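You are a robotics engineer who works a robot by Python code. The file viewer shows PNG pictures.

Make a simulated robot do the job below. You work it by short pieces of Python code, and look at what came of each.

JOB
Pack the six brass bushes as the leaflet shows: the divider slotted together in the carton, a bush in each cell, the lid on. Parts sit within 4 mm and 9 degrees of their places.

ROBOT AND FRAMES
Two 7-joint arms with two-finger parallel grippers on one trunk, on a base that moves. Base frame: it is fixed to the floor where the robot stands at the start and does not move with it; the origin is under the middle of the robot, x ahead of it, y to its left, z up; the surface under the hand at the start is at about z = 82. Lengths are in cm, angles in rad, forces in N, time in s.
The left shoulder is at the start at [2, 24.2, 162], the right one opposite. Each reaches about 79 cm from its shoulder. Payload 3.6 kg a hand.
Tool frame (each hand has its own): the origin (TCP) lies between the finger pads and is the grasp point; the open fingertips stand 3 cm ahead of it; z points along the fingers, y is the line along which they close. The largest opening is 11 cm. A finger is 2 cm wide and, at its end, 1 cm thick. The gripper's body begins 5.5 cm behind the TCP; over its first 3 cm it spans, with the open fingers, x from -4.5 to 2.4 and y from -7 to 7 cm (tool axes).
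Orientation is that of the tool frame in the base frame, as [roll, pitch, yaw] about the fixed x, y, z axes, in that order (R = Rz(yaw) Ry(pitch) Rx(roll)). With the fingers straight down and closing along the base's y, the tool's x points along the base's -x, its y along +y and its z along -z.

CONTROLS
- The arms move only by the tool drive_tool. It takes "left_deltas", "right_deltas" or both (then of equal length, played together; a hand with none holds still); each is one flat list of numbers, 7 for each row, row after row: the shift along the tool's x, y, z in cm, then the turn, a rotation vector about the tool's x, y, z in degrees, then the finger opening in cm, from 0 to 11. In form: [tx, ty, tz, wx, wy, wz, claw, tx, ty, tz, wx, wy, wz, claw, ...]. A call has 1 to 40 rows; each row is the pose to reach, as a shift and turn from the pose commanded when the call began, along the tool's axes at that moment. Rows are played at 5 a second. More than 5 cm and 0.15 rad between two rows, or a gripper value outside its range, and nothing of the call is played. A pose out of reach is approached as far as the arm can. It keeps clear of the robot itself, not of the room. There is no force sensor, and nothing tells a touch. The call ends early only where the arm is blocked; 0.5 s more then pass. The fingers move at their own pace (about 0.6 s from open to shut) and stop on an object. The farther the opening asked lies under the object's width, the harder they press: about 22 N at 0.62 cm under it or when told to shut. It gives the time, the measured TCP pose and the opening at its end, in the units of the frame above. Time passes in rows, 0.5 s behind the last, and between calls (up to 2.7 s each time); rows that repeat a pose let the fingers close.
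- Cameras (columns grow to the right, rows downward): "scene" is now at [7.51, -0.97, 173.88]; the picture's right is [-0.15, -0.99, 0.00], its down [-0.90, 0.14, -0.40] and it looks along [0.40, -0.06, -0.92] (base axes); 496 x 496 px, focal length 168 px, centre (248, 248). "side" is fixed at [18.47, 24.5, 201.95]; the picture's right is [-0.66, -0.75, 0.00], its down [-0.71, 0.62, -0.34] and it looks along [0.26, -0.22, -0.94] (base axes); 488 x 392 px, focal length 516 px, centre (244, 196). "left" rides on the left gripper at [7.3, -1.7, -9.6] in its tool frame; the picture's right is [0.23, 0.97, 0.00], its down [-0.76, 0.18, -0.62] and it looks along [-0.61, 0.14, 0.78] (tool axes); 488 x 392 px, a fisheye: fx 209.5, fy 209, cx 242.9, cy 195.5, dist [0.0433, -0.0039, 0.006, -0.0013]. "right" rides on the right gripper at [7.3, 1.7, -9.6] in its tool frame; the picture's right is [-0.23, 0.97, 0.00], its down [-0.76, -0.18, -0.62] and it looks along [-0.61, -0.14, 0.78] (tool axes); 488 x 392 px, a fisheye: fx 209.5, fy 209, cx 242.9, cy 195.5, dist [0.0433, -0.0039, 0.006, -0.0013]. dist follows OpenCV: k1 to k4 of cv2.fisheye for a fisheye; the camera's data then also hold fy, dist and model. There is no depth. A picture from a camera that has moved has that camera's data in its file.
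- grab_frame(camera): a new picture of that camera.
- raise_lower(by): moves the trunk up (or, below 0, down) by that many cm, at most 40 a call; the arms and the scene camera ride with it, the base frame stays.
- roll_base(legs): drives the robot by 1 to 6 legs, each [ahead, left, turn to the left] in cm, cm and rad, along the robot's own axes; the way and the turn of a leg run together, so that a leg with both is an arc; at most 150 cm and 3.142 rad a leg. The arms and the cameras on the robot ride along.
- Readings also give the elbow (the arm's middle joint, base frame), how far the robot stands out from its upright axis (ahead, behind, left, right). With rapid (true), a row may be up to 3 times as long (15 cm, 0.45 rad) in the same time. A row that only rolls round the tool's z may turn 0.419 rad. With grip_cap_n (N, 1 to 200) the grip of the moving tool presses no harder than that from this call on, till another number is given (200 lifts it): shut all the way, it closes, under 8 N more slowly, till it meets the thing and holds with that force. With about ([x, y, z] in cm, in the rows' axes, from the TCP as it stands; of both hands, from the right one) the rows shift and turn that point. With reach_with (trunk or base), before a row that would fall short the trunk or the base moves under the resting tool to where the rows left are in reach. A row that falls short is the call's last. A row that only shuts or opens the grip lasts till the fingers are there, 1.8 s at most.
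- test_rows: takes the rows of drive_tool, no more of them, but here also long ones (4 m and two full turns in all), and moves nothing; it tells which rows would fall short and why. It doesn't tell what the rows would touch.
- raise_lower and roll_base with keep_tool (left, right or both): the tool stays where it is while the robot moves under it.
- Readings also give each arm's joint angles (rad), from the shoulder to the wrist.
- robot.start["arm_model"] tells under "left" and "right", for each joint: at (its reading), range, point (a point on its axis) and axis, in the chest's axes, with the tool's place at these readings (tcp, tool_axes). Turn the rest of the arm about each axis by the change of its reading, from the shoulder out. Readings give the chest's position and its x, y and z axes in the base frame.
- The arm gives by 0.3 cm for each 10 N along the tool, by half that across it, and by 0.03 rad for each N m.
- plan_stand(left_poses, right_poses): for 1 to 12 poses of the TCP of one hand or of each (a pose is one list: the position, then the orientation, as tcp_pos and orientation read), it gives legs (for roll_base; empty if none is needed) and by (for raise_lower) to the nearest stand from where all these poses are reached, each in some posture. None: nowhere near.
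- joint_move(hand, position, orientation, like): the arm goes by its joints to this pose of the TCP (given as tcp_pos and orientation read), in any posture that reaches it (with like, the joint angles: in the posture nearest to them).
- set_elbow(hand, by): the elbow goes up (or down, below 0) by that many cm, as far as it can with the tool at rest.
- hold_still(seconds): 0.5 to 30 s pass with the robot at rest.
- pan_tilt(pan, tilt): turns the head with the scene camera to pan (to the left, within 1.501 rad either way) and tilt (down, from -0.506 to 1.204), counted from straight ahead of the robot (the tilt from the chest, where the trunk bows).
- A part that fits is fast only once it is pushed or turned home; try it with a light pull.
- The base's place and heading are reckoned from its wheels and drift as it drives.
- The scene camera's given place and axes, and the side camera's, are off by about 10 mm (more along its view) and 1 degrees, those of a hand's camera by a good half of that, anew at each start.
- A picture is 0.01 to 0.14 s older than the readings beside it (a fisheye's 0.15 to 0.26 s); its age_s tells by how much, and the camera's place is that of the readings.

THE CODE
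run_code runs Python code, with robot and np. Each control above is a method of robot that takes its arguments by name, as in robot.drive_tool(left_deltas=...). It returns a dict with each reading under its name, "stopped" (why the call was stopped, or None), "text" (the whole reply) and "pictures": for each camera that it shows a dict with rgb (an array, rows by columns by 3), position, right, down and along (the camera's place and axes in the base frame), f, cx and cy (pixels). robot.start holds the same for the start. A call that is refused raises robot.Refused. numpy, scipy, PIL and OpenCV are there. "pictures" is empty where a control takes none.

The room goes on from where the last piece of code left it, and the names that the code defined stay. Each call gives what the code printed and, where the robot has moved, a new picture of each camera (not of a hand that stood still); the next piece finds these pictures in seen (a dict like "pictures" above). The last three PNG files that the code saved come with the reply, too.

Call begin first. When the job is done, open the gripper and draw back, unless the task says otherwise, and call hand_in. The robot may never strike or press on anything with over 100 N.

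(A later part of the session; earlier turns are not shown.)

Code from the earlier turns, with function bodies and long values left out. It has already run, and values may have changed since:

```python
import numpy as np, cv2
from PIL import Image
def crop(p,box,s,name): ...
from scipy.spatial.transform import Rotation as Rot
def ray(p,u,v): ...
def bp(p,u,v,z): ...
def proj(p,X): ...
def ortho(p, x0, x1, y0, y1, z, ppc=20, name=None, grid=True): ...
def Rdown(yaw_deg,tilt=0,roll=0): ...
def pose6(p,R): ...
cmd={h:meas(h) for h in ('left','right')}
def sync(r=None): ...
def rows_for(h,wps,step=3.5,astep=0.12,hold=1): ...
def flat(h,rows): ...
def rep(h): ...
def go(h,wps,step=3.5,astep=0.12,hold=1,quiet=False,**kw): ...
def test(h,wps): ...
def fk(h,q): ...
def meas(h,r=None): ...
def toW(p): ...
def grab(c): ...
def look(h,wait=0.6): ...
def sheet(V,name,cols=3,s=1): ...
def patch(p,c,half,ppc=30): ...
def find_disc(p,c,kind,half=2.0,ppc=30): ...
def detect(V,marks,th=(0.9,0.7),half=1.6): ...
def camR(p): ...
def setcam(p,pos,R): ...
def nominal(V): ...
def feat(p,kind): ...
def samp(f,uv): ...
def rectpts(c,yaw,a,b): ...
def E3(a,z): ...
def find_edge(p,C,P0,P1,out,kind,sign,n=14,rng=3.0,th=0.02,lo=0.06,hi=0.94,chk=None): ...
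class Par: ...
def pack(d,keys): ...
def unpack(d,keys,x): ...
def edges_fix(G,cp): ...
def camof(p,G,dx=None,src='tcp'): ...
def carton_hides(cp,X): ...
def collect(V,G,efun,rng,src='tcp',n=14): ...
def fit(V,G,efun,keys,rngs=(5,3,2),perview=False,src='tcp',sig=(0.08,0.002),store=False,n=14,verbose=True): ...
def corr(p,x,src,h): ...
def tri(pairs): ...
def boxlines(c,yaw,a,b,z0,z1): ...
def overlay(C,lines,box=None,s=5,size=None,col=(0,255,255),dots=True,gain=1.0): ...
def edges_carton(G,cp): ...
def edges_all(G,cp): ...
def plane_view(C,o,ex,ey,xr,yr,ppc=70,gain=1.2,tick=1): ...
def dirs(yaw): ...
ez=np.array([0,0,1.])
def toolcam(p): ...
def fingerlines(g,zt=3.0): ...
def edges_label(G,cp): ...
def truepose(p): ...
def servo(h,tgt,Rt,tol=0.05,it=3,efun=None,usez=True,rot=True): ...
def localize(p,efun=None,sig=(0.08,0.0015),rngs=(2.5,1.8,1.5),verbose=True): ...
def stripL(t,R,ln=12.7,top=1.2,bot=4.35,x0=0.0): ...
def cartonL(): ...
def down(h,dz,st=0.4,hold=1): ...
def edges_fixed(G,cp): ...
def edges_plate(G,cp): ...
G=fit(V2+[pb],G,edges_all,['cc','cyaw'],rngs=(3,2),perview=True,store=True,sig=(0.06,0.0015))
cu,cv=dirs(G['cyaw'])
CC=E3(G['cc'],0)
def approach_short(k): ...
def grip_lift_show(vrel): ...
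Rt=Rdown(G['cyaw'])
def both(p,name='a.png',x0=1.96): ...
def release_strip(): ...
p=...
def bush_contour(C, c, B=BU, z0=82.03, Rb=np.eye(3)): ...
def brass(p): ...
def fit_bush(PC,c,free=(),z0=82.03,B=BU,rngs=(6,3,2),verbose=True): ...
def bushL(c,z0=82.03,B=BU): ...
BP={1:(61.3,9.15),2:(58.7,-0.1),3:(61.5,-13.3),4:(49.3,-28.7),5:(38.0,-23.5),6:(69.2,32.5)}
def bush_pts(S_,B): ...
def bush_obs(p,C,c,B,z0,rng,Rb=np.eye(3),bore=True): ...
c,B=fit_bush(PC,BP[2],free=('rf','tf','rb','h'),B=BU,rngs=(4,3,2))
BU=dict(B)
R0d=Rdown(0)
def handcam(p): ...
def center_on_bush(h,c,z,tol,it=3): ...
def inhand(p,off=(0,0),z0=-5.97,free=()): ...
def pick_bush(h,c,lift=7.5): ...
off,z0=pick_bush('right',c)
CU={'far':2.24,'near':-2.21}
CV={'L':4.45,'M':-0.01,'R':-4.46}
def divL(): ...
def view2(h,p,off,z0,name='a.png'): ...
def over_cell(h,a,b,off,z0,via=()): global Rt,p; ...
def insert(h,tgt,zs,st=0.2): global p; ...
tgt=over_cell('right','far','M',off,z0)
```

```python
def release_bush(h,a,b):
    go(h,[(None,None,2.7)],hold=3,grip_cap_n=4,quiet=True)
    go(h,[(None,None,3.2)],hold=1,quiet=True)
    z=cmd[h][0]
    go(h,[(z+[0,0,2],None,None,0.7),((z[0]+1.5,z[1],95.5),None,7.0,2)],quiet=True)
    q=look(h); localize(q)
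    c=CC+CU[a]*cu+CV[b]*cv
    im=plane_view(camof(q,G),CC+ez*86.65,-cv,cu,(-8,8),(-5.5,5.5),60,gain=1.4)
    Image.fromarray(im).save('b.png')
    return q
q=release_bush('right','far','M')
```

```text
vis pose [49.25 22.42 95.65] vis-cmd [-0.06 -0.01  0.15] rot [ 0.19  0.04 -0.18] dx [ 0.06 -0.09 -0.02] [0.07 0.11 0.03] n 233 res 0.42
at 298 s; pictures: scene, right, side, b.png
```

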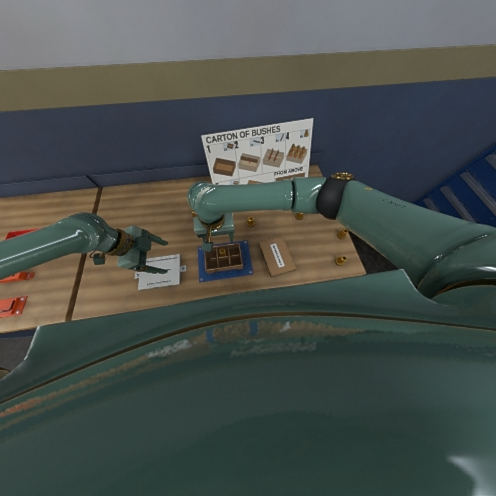

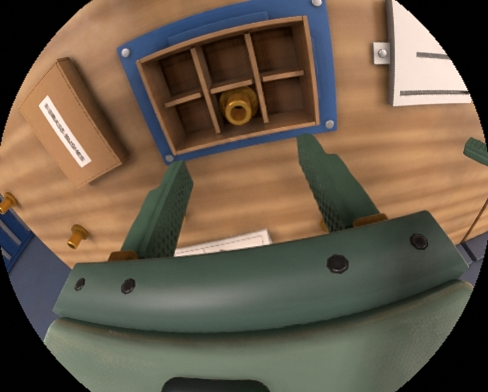

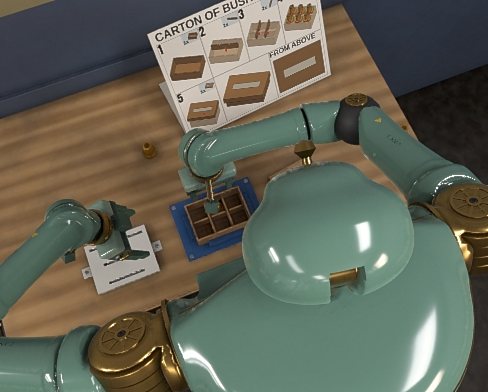

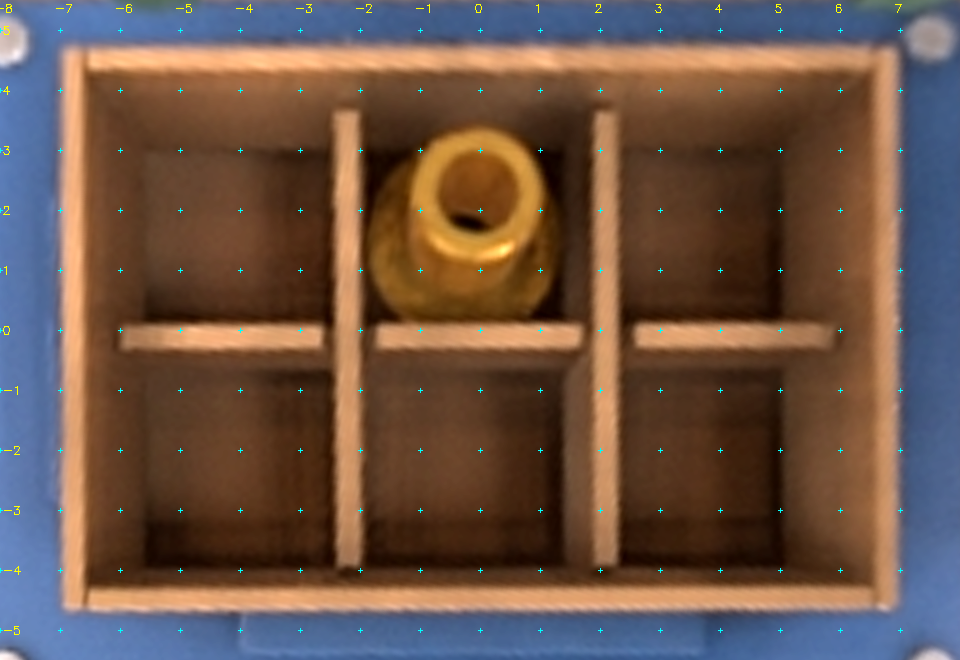

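```python
def fetch(h,k,yaw=0):
    c=BP[k]
    wp=[((c[0],c[1],95.5),Rdown(yaw),5.),((c[0],c[1],91),None,None,1.5)]
    r=test(h,wp+[((c[0],c[1],88),None)]); assert 'every row' in r['text']
    go(h,wp,quiet=True)
    return pick_bush(h,c)
off,z0=fetch('right',1)
tgt=over_cell('right','near','M',off,z0)
insert('right',tgt,(86.3-z0,))
view2('right',p,off,z0,'b.png')
```

```text
every row is in reach
  bush [61.11  9.19] to go [-0.02  0.13 -0.05] tilt [-0.3  -0.02]
  bush [61.11  9.07] to go [-0.07 -0.18 -0.02] tilt [ 0.21 -0.02]
  bush [61.12  9.18] to go [-0.07 -0.23 -0.1 ] tilt [ 0.17 -0.  ]
  bush [61.13  9.12] to go [ 0.02 -0.06 -0.08] tilt [0.16 0.  ]
  bush [61.16  9.14] to go [ 0.02  0.02 -0.09] tilt [ 0.15 -0.02]
right pos [61.24  9.14 88.1 ] err [0.   0.12 0.3 ] rot err deg [-0.09  0.   -0.09] gap 2.16 t 312.7
bush [-0.01 -0.  ] {} n 35 med 0.39
bush [ 0.01 -0.01] {} n 48 med 0.44
gap 2.14 z0 -6.06129591425406
  err to go [-0.02 -0.02 -0.07] [ 0.11 -0.14  0.06] dx [ 0.05 -0.07  0.08]
  err to go [-0.01 -0.02 -0.07] [ 0.13 -0.15  0.09] dx [ 0.05 -0.04 -0.  ]
  err to go [ 0.06 -0.04  0.  ] [ 0.11 -0.1   0.06] dx [ 0.07 -0.06  0.04]
  err to go [-0.09 -0.04 -0.02] [ 0.1  -0.14  0.08] dx [ 0.01 -0.11 -0.02]
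z 92.36 off [ 0.01  0.02 -0.03] foot off [-0.    0.01] rot [-0.12  0.16 -0.09] cmd z 92.21
at 325 s; pictures: scene, right, side, a.png, b.png
```

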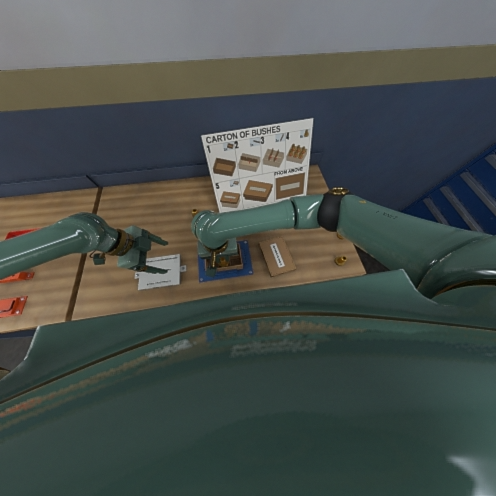

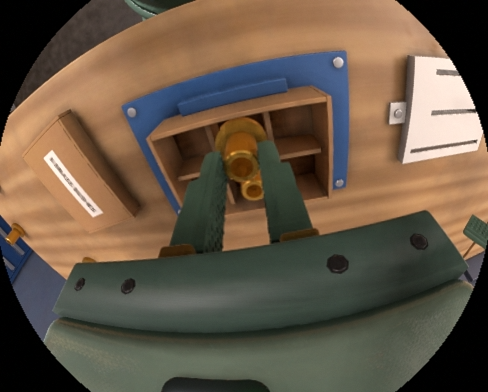

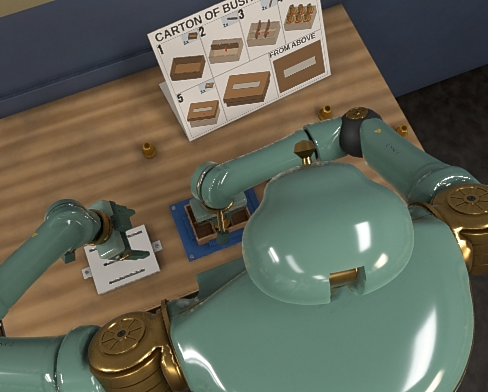

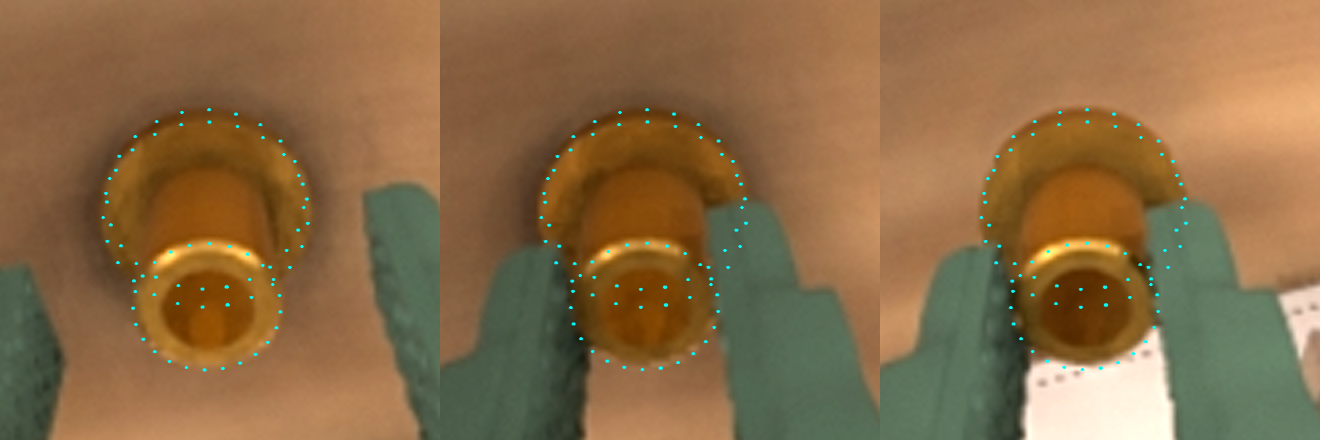

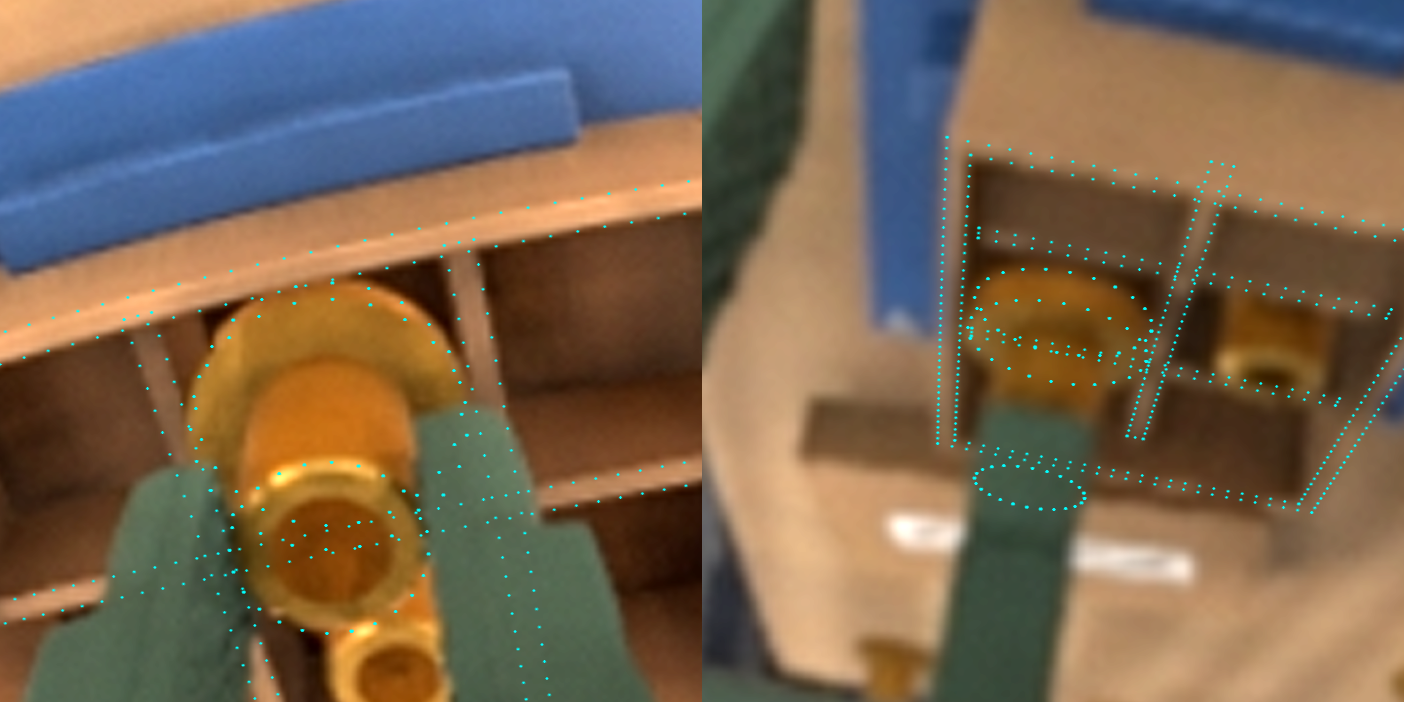

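```python
ok=insert('right',tgt,(85.6-z0,84.8-z0,90.0,89.15),0.25)
view2('right',p,off,z0,'a.png')
if ok: q=release_bush('right','near','M')
```

```text
z 91.66 off [-0.01 -0.01  0.11] foot off [-0.02 -0.02] rot [-0.12  0.12 -0.06] cmd z 91.54
z 90.86 off [-0.01 -0.01 -0.11] foot off [-0.02 -0.02] rot [-0.13  0.12 -0.07] cmd z 90.63
z 90.0 off [-0.02 -0.05 -0.03] foot off [-0.03 -0.06] rot [-0.12  0.13 -0.07] cmd z 89.88
z 89.15 off [0.05 0.03 0.04] foot off [0.04 0.02] rot [-0.14  0.13 -0.05] cmd z 89.06
vis pose [44.83 22.5  95.72] vis-cmd [-0.07  0.08  0.22] rot [-0.12  0.2  -0.08] dx [ 0.05  0.01 -0.01] [0.06 0.06 0.09] n 157 res 0.46
at 336 s; pictures: scene, right, side, a.png, b.png
```

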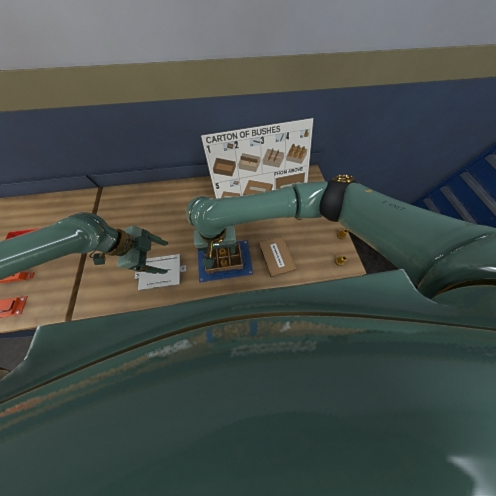

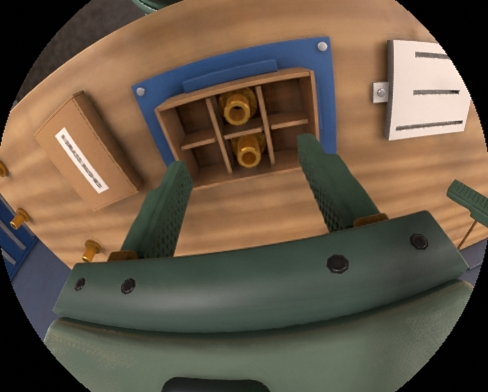

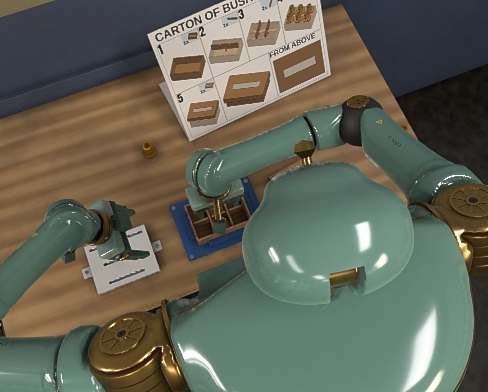

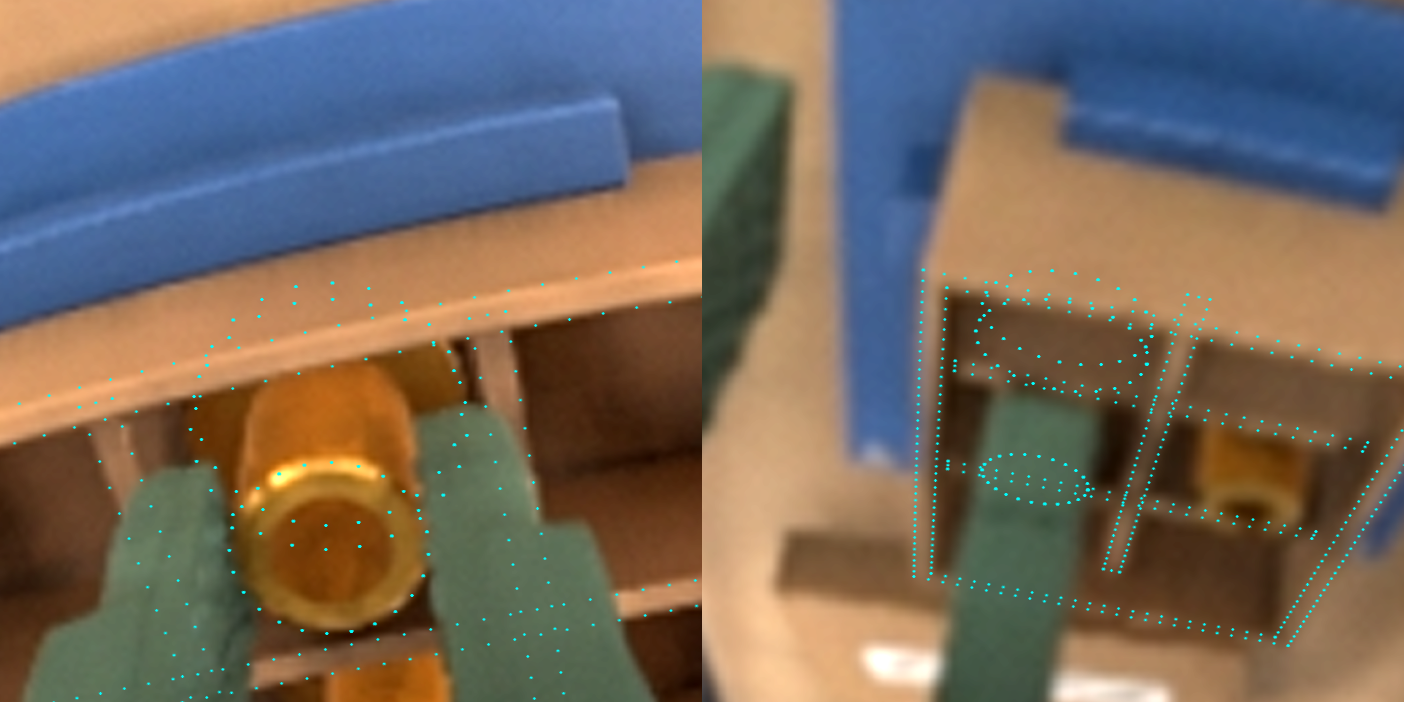

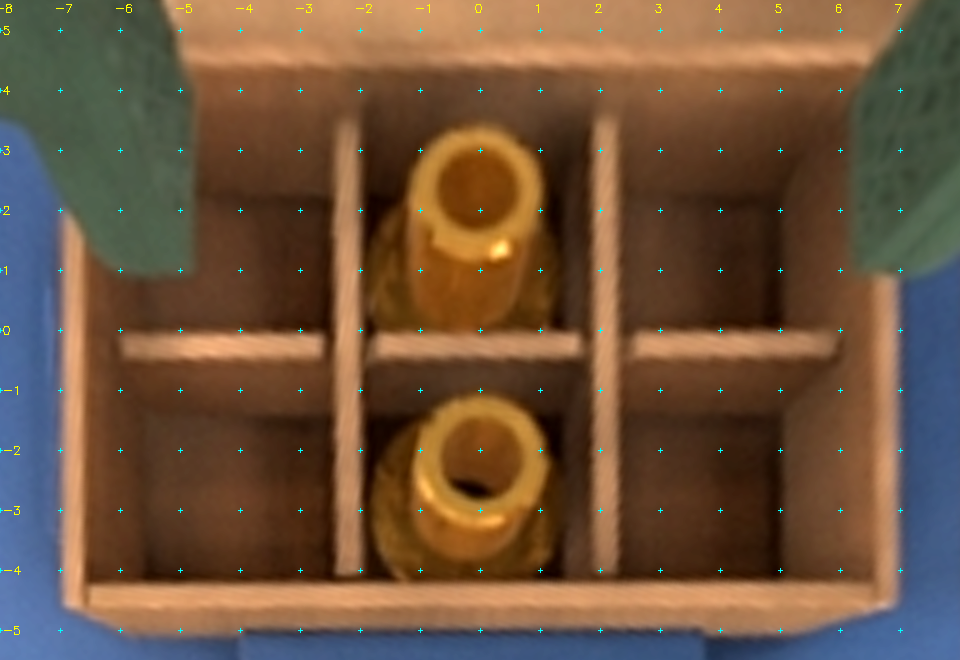

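```python
BP[3]=(61.3,-13.3)
off,z0=fetch('right',3)
tgt=over_cell('right','far','R',off,z0)
insert('right',tgt,(86.3-z0,))
view2('right',p,off,z0,'b.png')
```

```text
every row is in reach
  bush [ 61.46 -13.34] to go [ 0.3  -0.21 -0.11] tilt [0.09 0.01]
  bush [ 61.38 -13.4 ] to go [-0.01  0.02 -0.02] tilt [ 0.16 -0.07]
  bush [ 61.46 -13.32] to go [ 0.01  0.1  -0.02] tilt [0.06 0.01]
  bush [ 61.42 -13.36] to go [-0.05 -0.02 -0.05] tilt [ 0.11 -0.05]
  bush [ 61.37 -13.33] to go [ 0.   -0.02  0.03] tilt [ 0.11 -0.03]
right pos [ 61.36 -13.3   87.93] err [-0.17  0.11  0.11] rot err deg [-0.03 -0.    0.14] gap 1.99 t 350.2
bush [-0.01 -0.03] {} n 49 med 0.31
bush [ 0.07 -0.01] {} n 35 med 0.47
gap 1.99 z0 -5.939264610864569
  err to go [-0.14  0.01 -0.2 ] [-0.2  -0.13  0.14] dx [ 0.1   0.01 -0.01]
  err to go [ 0.02 -0.04  0.05] [-0.18 -0.18  0.12] dx [ 0.08 -0.06  0.04]
  err to go [ 0.02 -0.1  -0.05] [-0.15 -0.13  0.13] dx [ 0.09 -0.04  0.01]
  err to go [-0.01 -0.    0.02] [-0.16 -0.15  0.12] dx [ 0.03 -0.09  0.  ]
z 92.24 off [ 0.01 -0.02 -0.02] foot off [ 0.   -0.01] rot [ 0.17  0.14 -0.11] cmd z 92.1
at 363 s; pictures: scene, right, side, a.png, b.png
```

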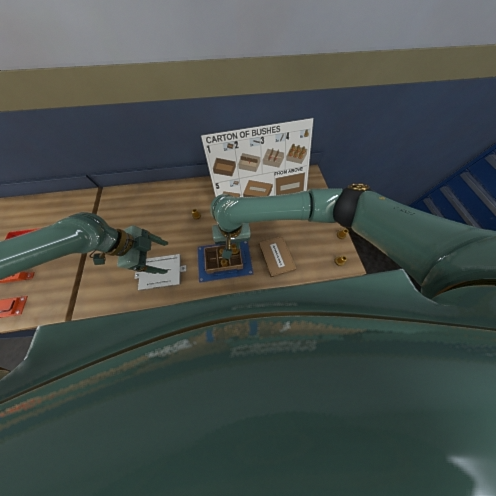

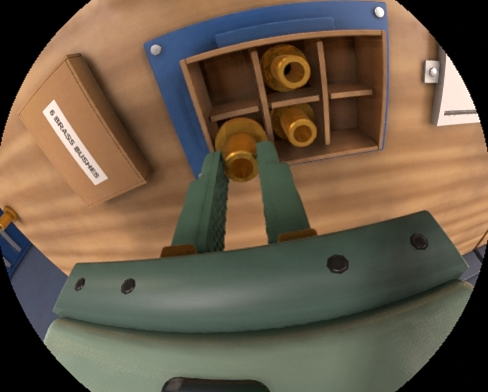

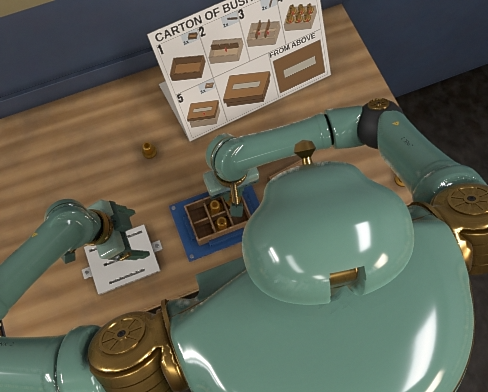

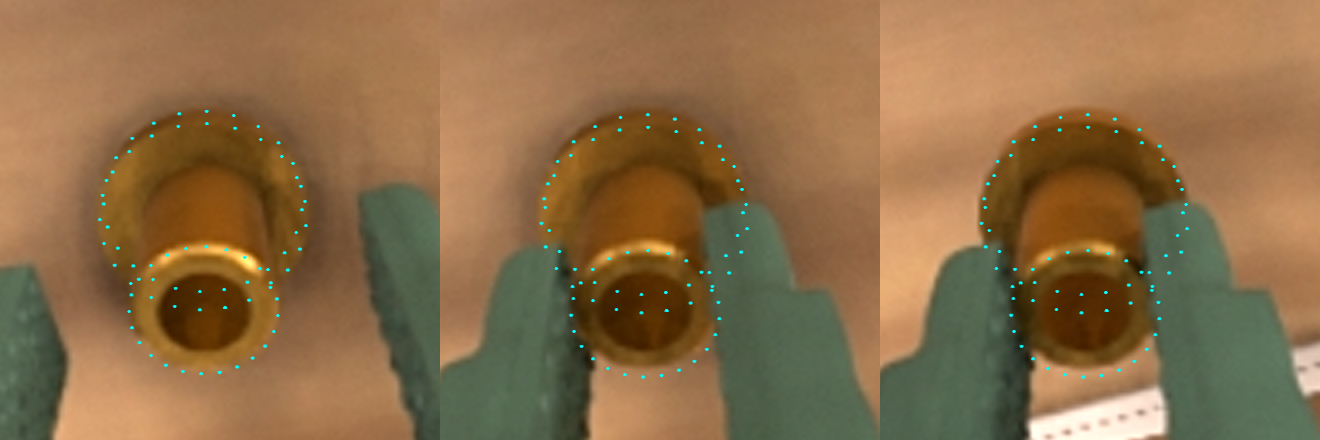

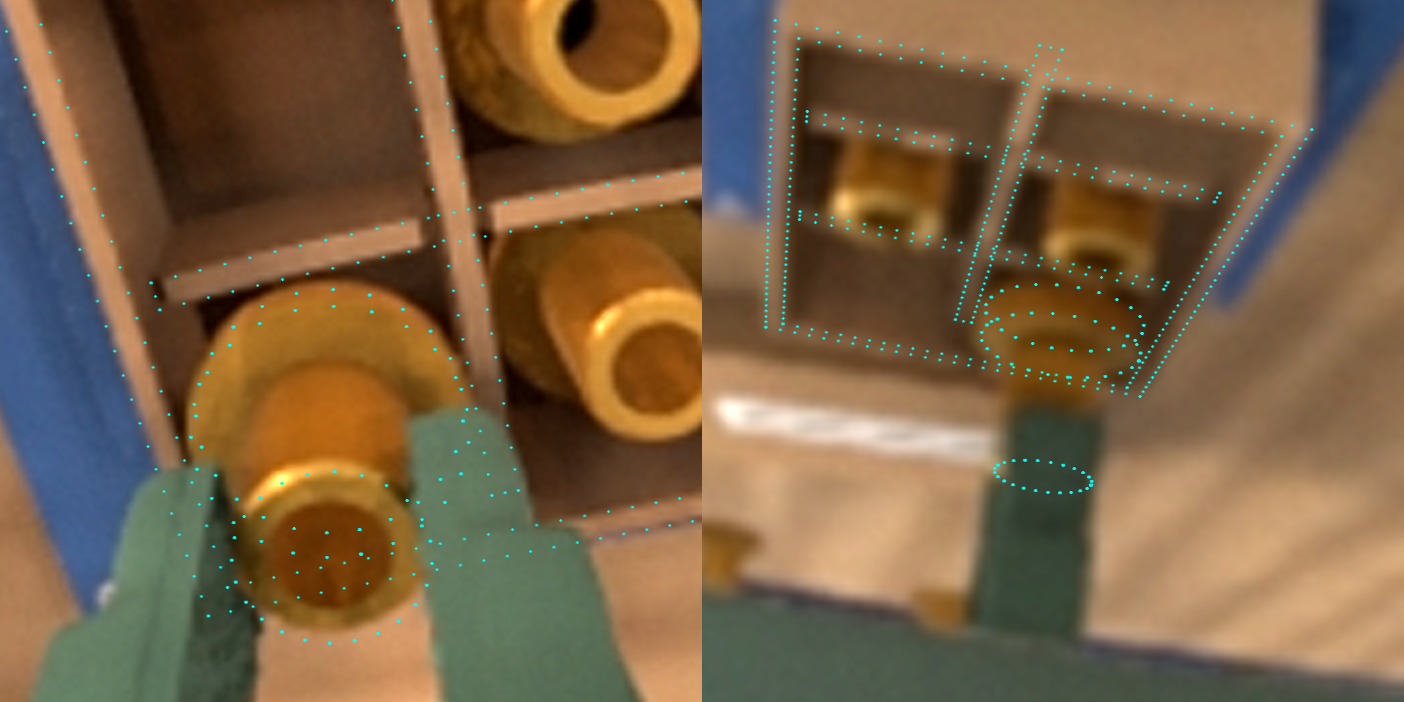

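```python
off=np.array([0.0,-0.02]); tgt=CC+(CU['far']-off[0])*cu+(CV['R']-off[1])*cv
ok=insert('right',tgt,(86.2-z0,85.6-z0,84.8-z0,90.05),0.25)
view2('right',p,off,z0,'a.png')
if ok: q=release_bush('right','far','R')
```

```text
z 92.14 off [-0.02 -0.02  0.  ] foot off [-0.03 -0.  ] rot [ 0.2   0.15 -0.11] cmd z 92.02
z 91.54 off [-0.07 -0.05 -0.04] foot off [-0.08 -0.04] rot [ 0.15  0.15 -0.11] cmd z 91.42
z 90.74 off [ 0.01 -0.03 -0.  ] foot off [-0.01 -0.02] rot [ 0.16  0.18 -0.16] cmd z 90.65
z 90.05 off [-0.11 -0.07  0.04] foot off [-0.12 -0.05] rot [ 0.18  0.13 -0.17] cmd z 89.97
vis pose [49.29 17.92 95.64] vis-cmd [ 0.01 -0.01  0.14] rot [-0.04  0.35 -0.2 ] dx [ 0.09 -0.16 -0.03] [-0.02  0.08 -0.  ] n 210 res 0.42
at 373 s; pictures: scene, right, side, a.png, b.png
```

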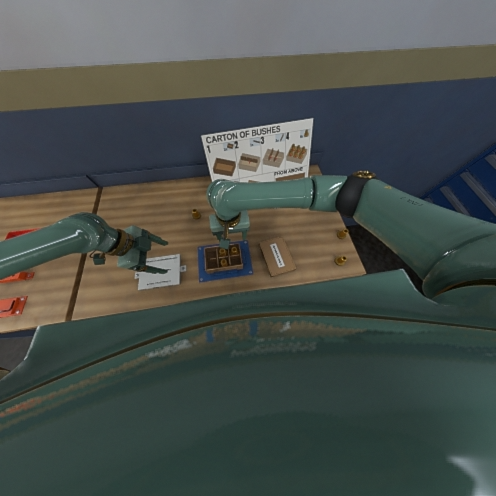

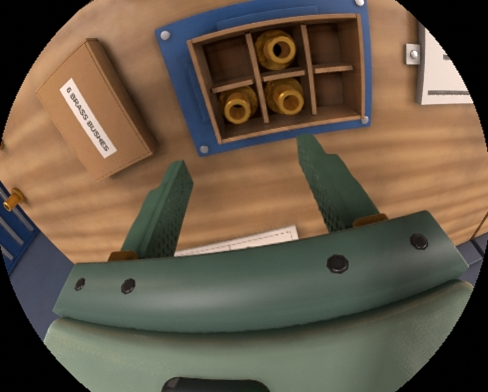

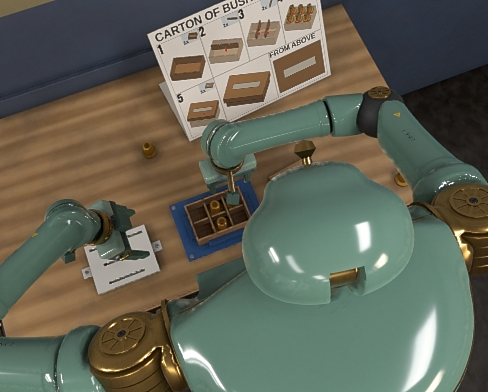

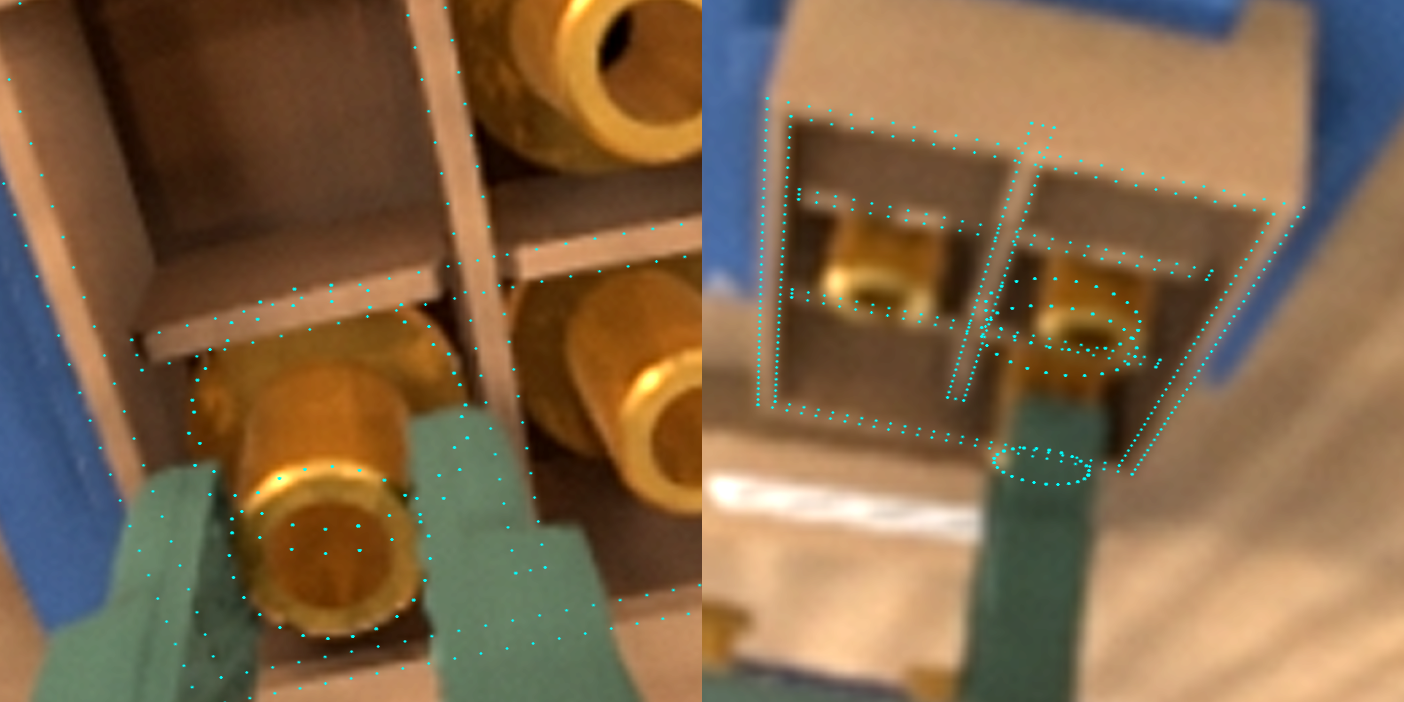

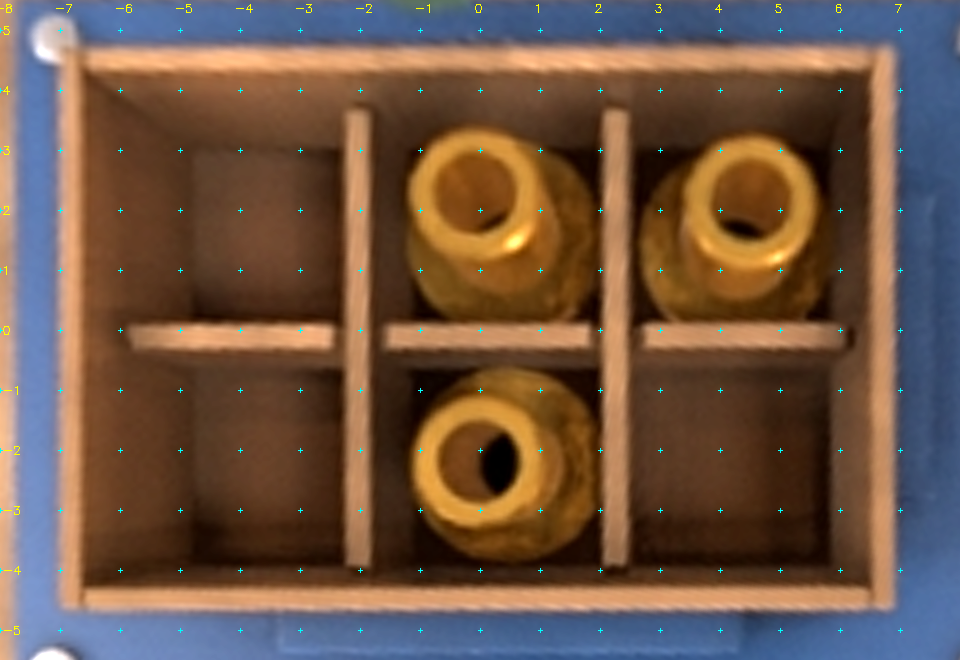

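```python
BP[4]=(49.25,-28.65)
off,z0=fetch('right',4)
print(off); off=np.clip(off,-0.03,0.03) if abs(off).max()<0.1 else off
tgt=over_cell('right','near','R',off,z0)
insert('right',tgt,(86.3-z0,))
view2('right',p,off,z0,'b.png')
```

```text
every row is in reach
  bush [ 49.16 -28.77] to go [-0.01 -0.09 -0.15] tilt [-0.02  0.12]
  bush [ 49.15 -28.74] to go [ 0.05 -0.11 -0.  ] tilt [-0.11  0.14]
  bush [ 49.17 -28.72] to go [ 0.04 -0.1   0.05] tilt [-0.05  0.1 ]
  bush [ 49.17 -28.8 ] to go [-0.    0.02  0.05] tilt [-0.05  0.02]
right pos [ 49.22 -28.78  87.9 ] err [-0.06  0.03 -0.01] rot err deg [ 0.09 -0.06 -0.09] gap 2.15 t 387.6
bush [-0. -0.] {} n 42 med 0.31
bush [ 0.01 -0.01] {} n 44 med 0.35
gap 2.16 z0 -5.917467275363535
[ 0.00921672 -0.01299255]
  err to go [ 0.09 -0.07 -0.17] [-0.03 -0.18  0.19] dx [ 0.09 -0.08  0.01]
  err to go [-0.11 -0.07 -0.01] [-0.04 -0.19  0.2 ] dx [0.02 0.   0.02]
  err to go [-0.06  0.02 -0.01] [-0.02 -0.19  0.2 ] dx [0.01 0.04 0.02]
  err to go [-0.07  0.02 -0.03] [-0.03 -0.18  0.21] dx [0.02 0.03 0.03]
  err to go [-0.01 -0.01 -0.04] [-0.08 -0.17  0.17] dx [ 0.07 -0.07  0.02]
z 92.22 off [-0.03  0.07  0.07] foot off [-0.04  0.08] rot [ 0.04  0.19 -0.18] cmd z 91.99
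at 403 s; pictures: scene, right, side, a.png, b.png
```

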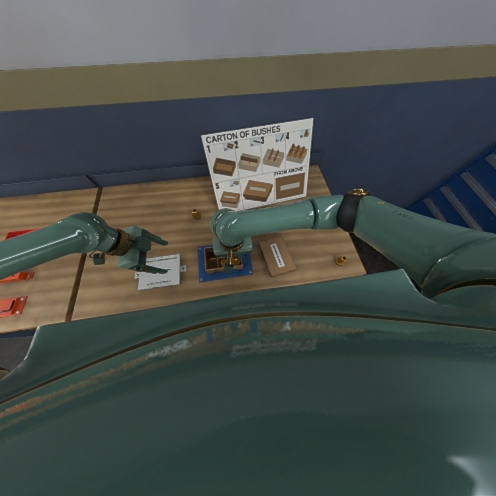

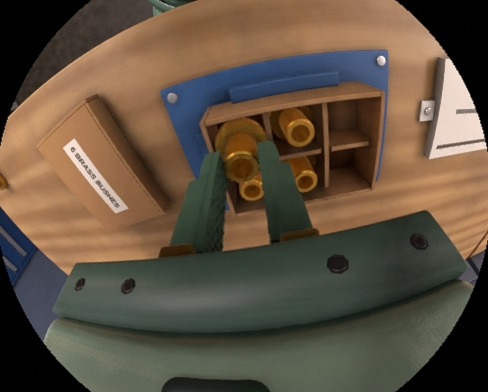

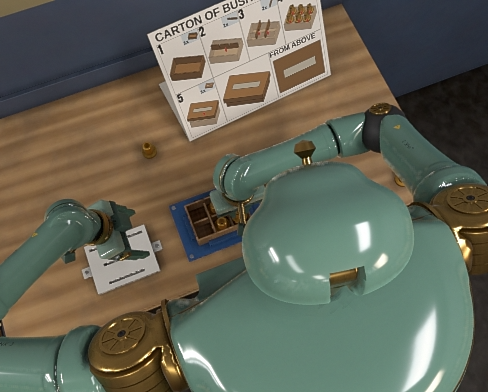

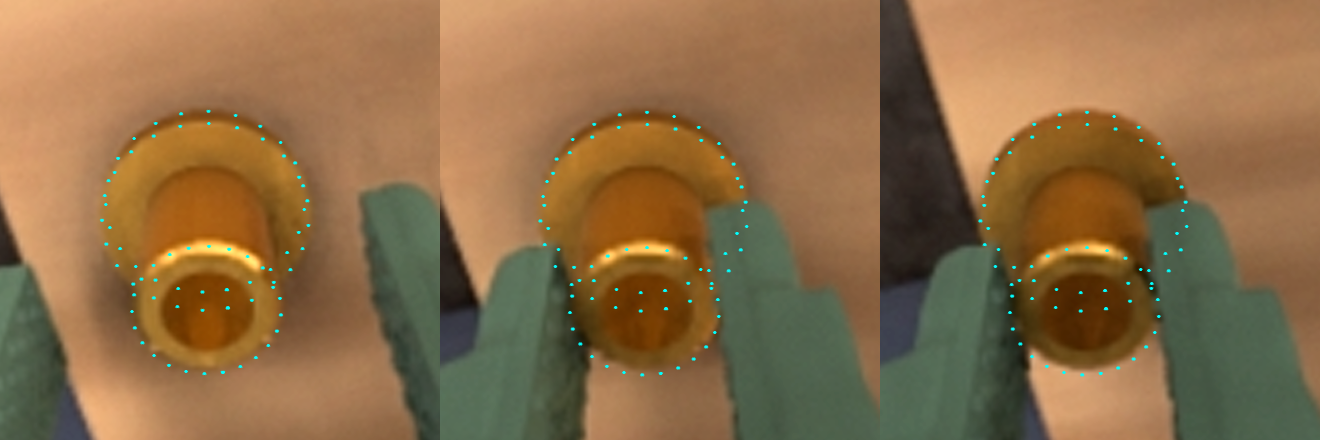

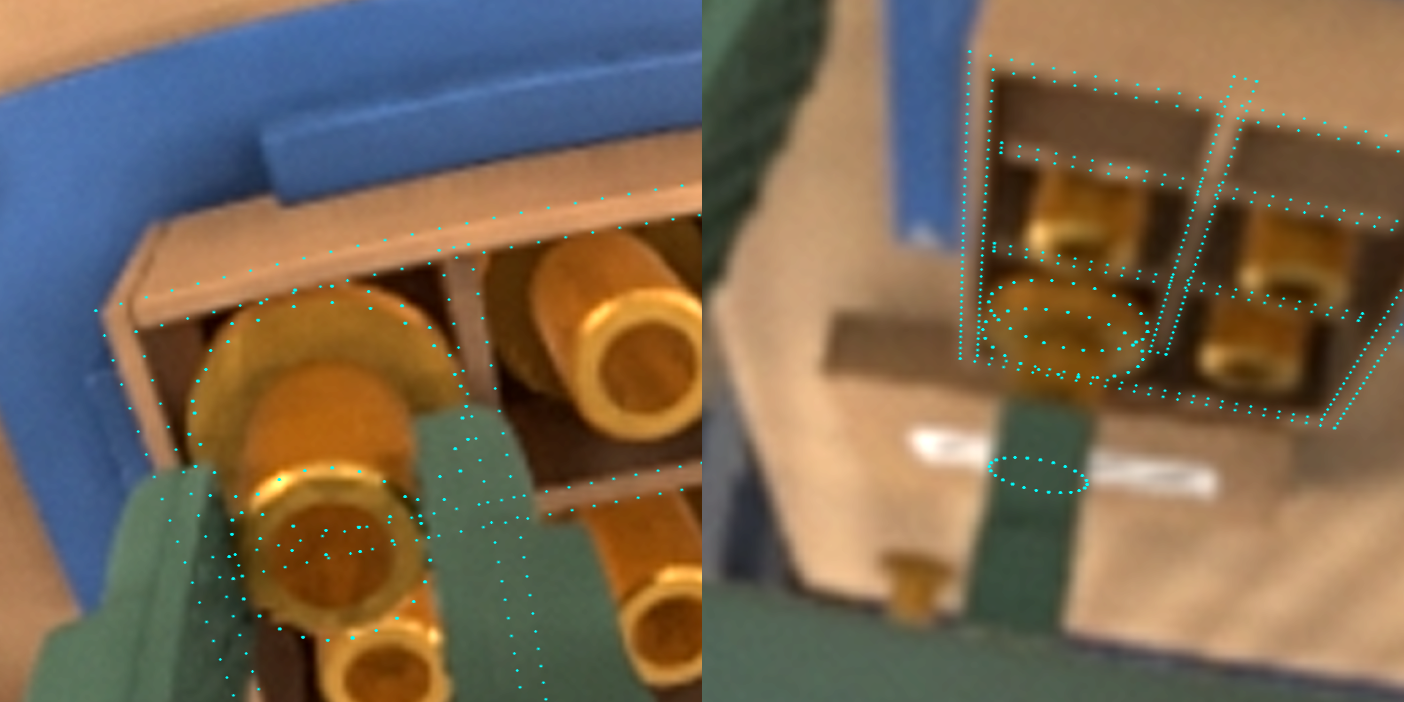

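```python
ok=insert('right',tgt,(86.2-z0,85.6-z0,84.8-z0,90.05),0.25)
view2('right',p,off,z0,'a.png')
if ok: q=release_bush('right','near','R')
```

```text
z 92.12 off [-0.   -0.03 -0.07] foot off [-0.02 -0.03] rot [-0.01  0.15 -0.16] cmd z 91.83
z 91.52 off [ 0.1  -0.02  0.01] foot off [ 0.08 -0.02] rot [ 0.03  0.23 -0.17] cmd z 91.3
z 90.72 off [ 0.05 -0.08 -0.02] foot off [ 0.05 -0.08] rot [0.05 0.09 0.09] cmd z 90.49
z 90.05 off [-0.02  0.03 -0.04] foot off [-0.03  0.04] rot [0.07 0.12 0.11] cmd z 89.83
vis pose [44.78 18.08 95.6 ] vis-cmd [-0.01  0.08  0.1 ] rot [ 0.08  0.2  -0.14] dx [ 0.05 -0.08 -0.01] [0.04 0.09 0.01] n 170 res 0.41
at 413 s; pictures: scene, right, side, a.png, b.png
```

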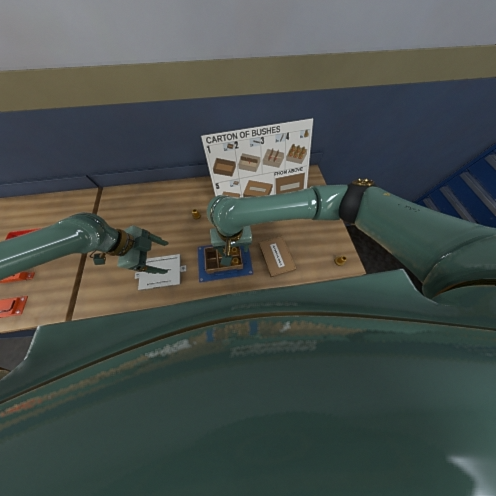

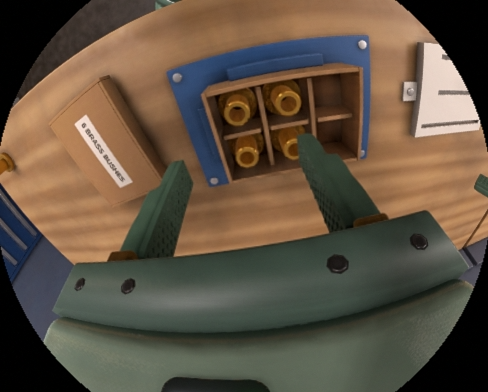

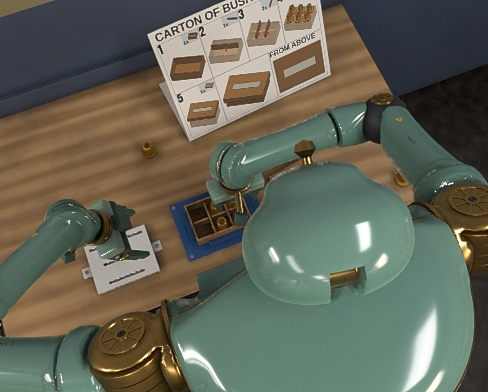

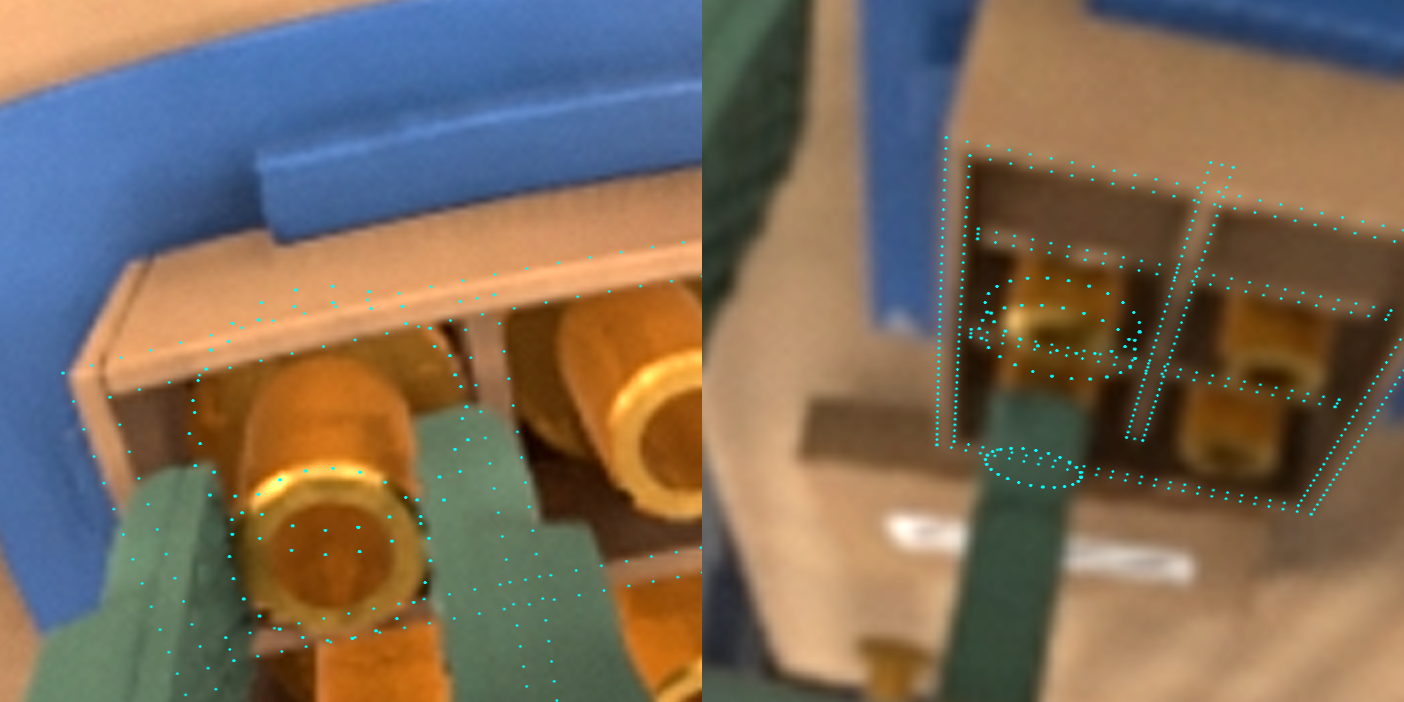

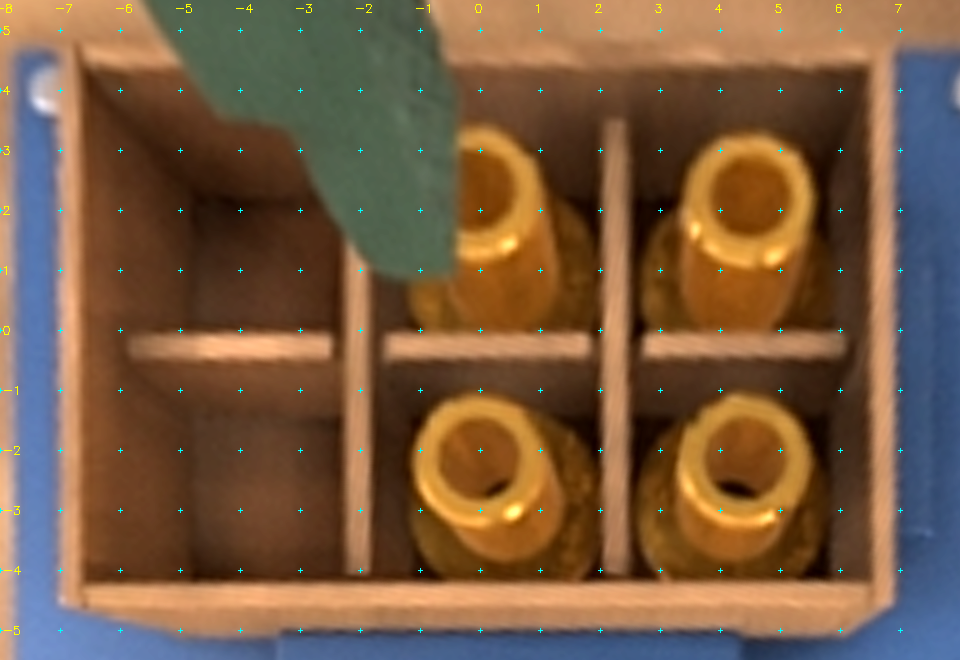

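```python
BP[5]=(37.95,-23.5)
off,z0=fetch('right',5)
print(off); off=np.clip(off,-0.03,0.03) if abs(off).max()<0.1 else off
r=test('right',[((43.4,26.9,95.5),None),((43.4,26.9,90),None)]); assert 'every row' in r['text']
tgt=over_cell('right','near','L',off,z0)
insert('right',tgt,(86.3-z0,))
view2('right',p,off,z0,'b.png')
```

```text
every row is in reach
  bush [ 37.97 -23.45] to go [ 0.06 -0.12  0.01] tilt [ 0.09 -0.02]
  bush [ 37.88 -23.48] to go [ 0.07 -0.01 -0.11] tilt [ 0.01 -0.03]
  bush [ 37.97 -23.47] to go [0.06 0.09 0.06] tilt [-0.05 -0.01]
  bush [ 37.87 -23.45] to go [0.   0.02 0.01] tilt [ 0.07 -0.08]
right pos [ 37.87 -23.45  88.04] err [-0.18  0.07  0.09] rot err deg [ 0.09 -0.   -0.32] gap 2.08 t 426.5
bush [-0.08 -0.  ] {} n 48 med 0.39
bush [-0.07  0.01] {} n 46 med 0.3
gap 2.02 z0 -5.961258628662861
[-0.06983805  0.00943368]
every row is in reach
  err to go [-0.15  0.02 -0.15] [ 0.01 -0.12 -0.18] dx [-0.05 -0.04  0.03]
  err to go [ 0.02 -0.03 -0.06] [ 0.05 -0.12  0.29] dx [ 0.06 -0.06  0.01]
  err to go [ 0.02 -0.1   0.08] [ 0.05 -0.21  0.3 ] dx [ 0.03 -0.    0.04]
  err to go [0.09 0.05 0.03] [ 0.03 -0.17  0.28] dx [-0.01 -0.03  0.01]
  err to go [ 0.02  0.01 -0.02] [ 0.04 -0.18  0.31] dx [ 0.1  -0.03  0.01]
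z 92.26 off [-0.04  0.06  0.04] foot off [-0.06  0.05] rot [-0.04  0.17 -0.29] cmd z 92.14
at 442 s; pictures: scene, right, side, a.png, b.png
```

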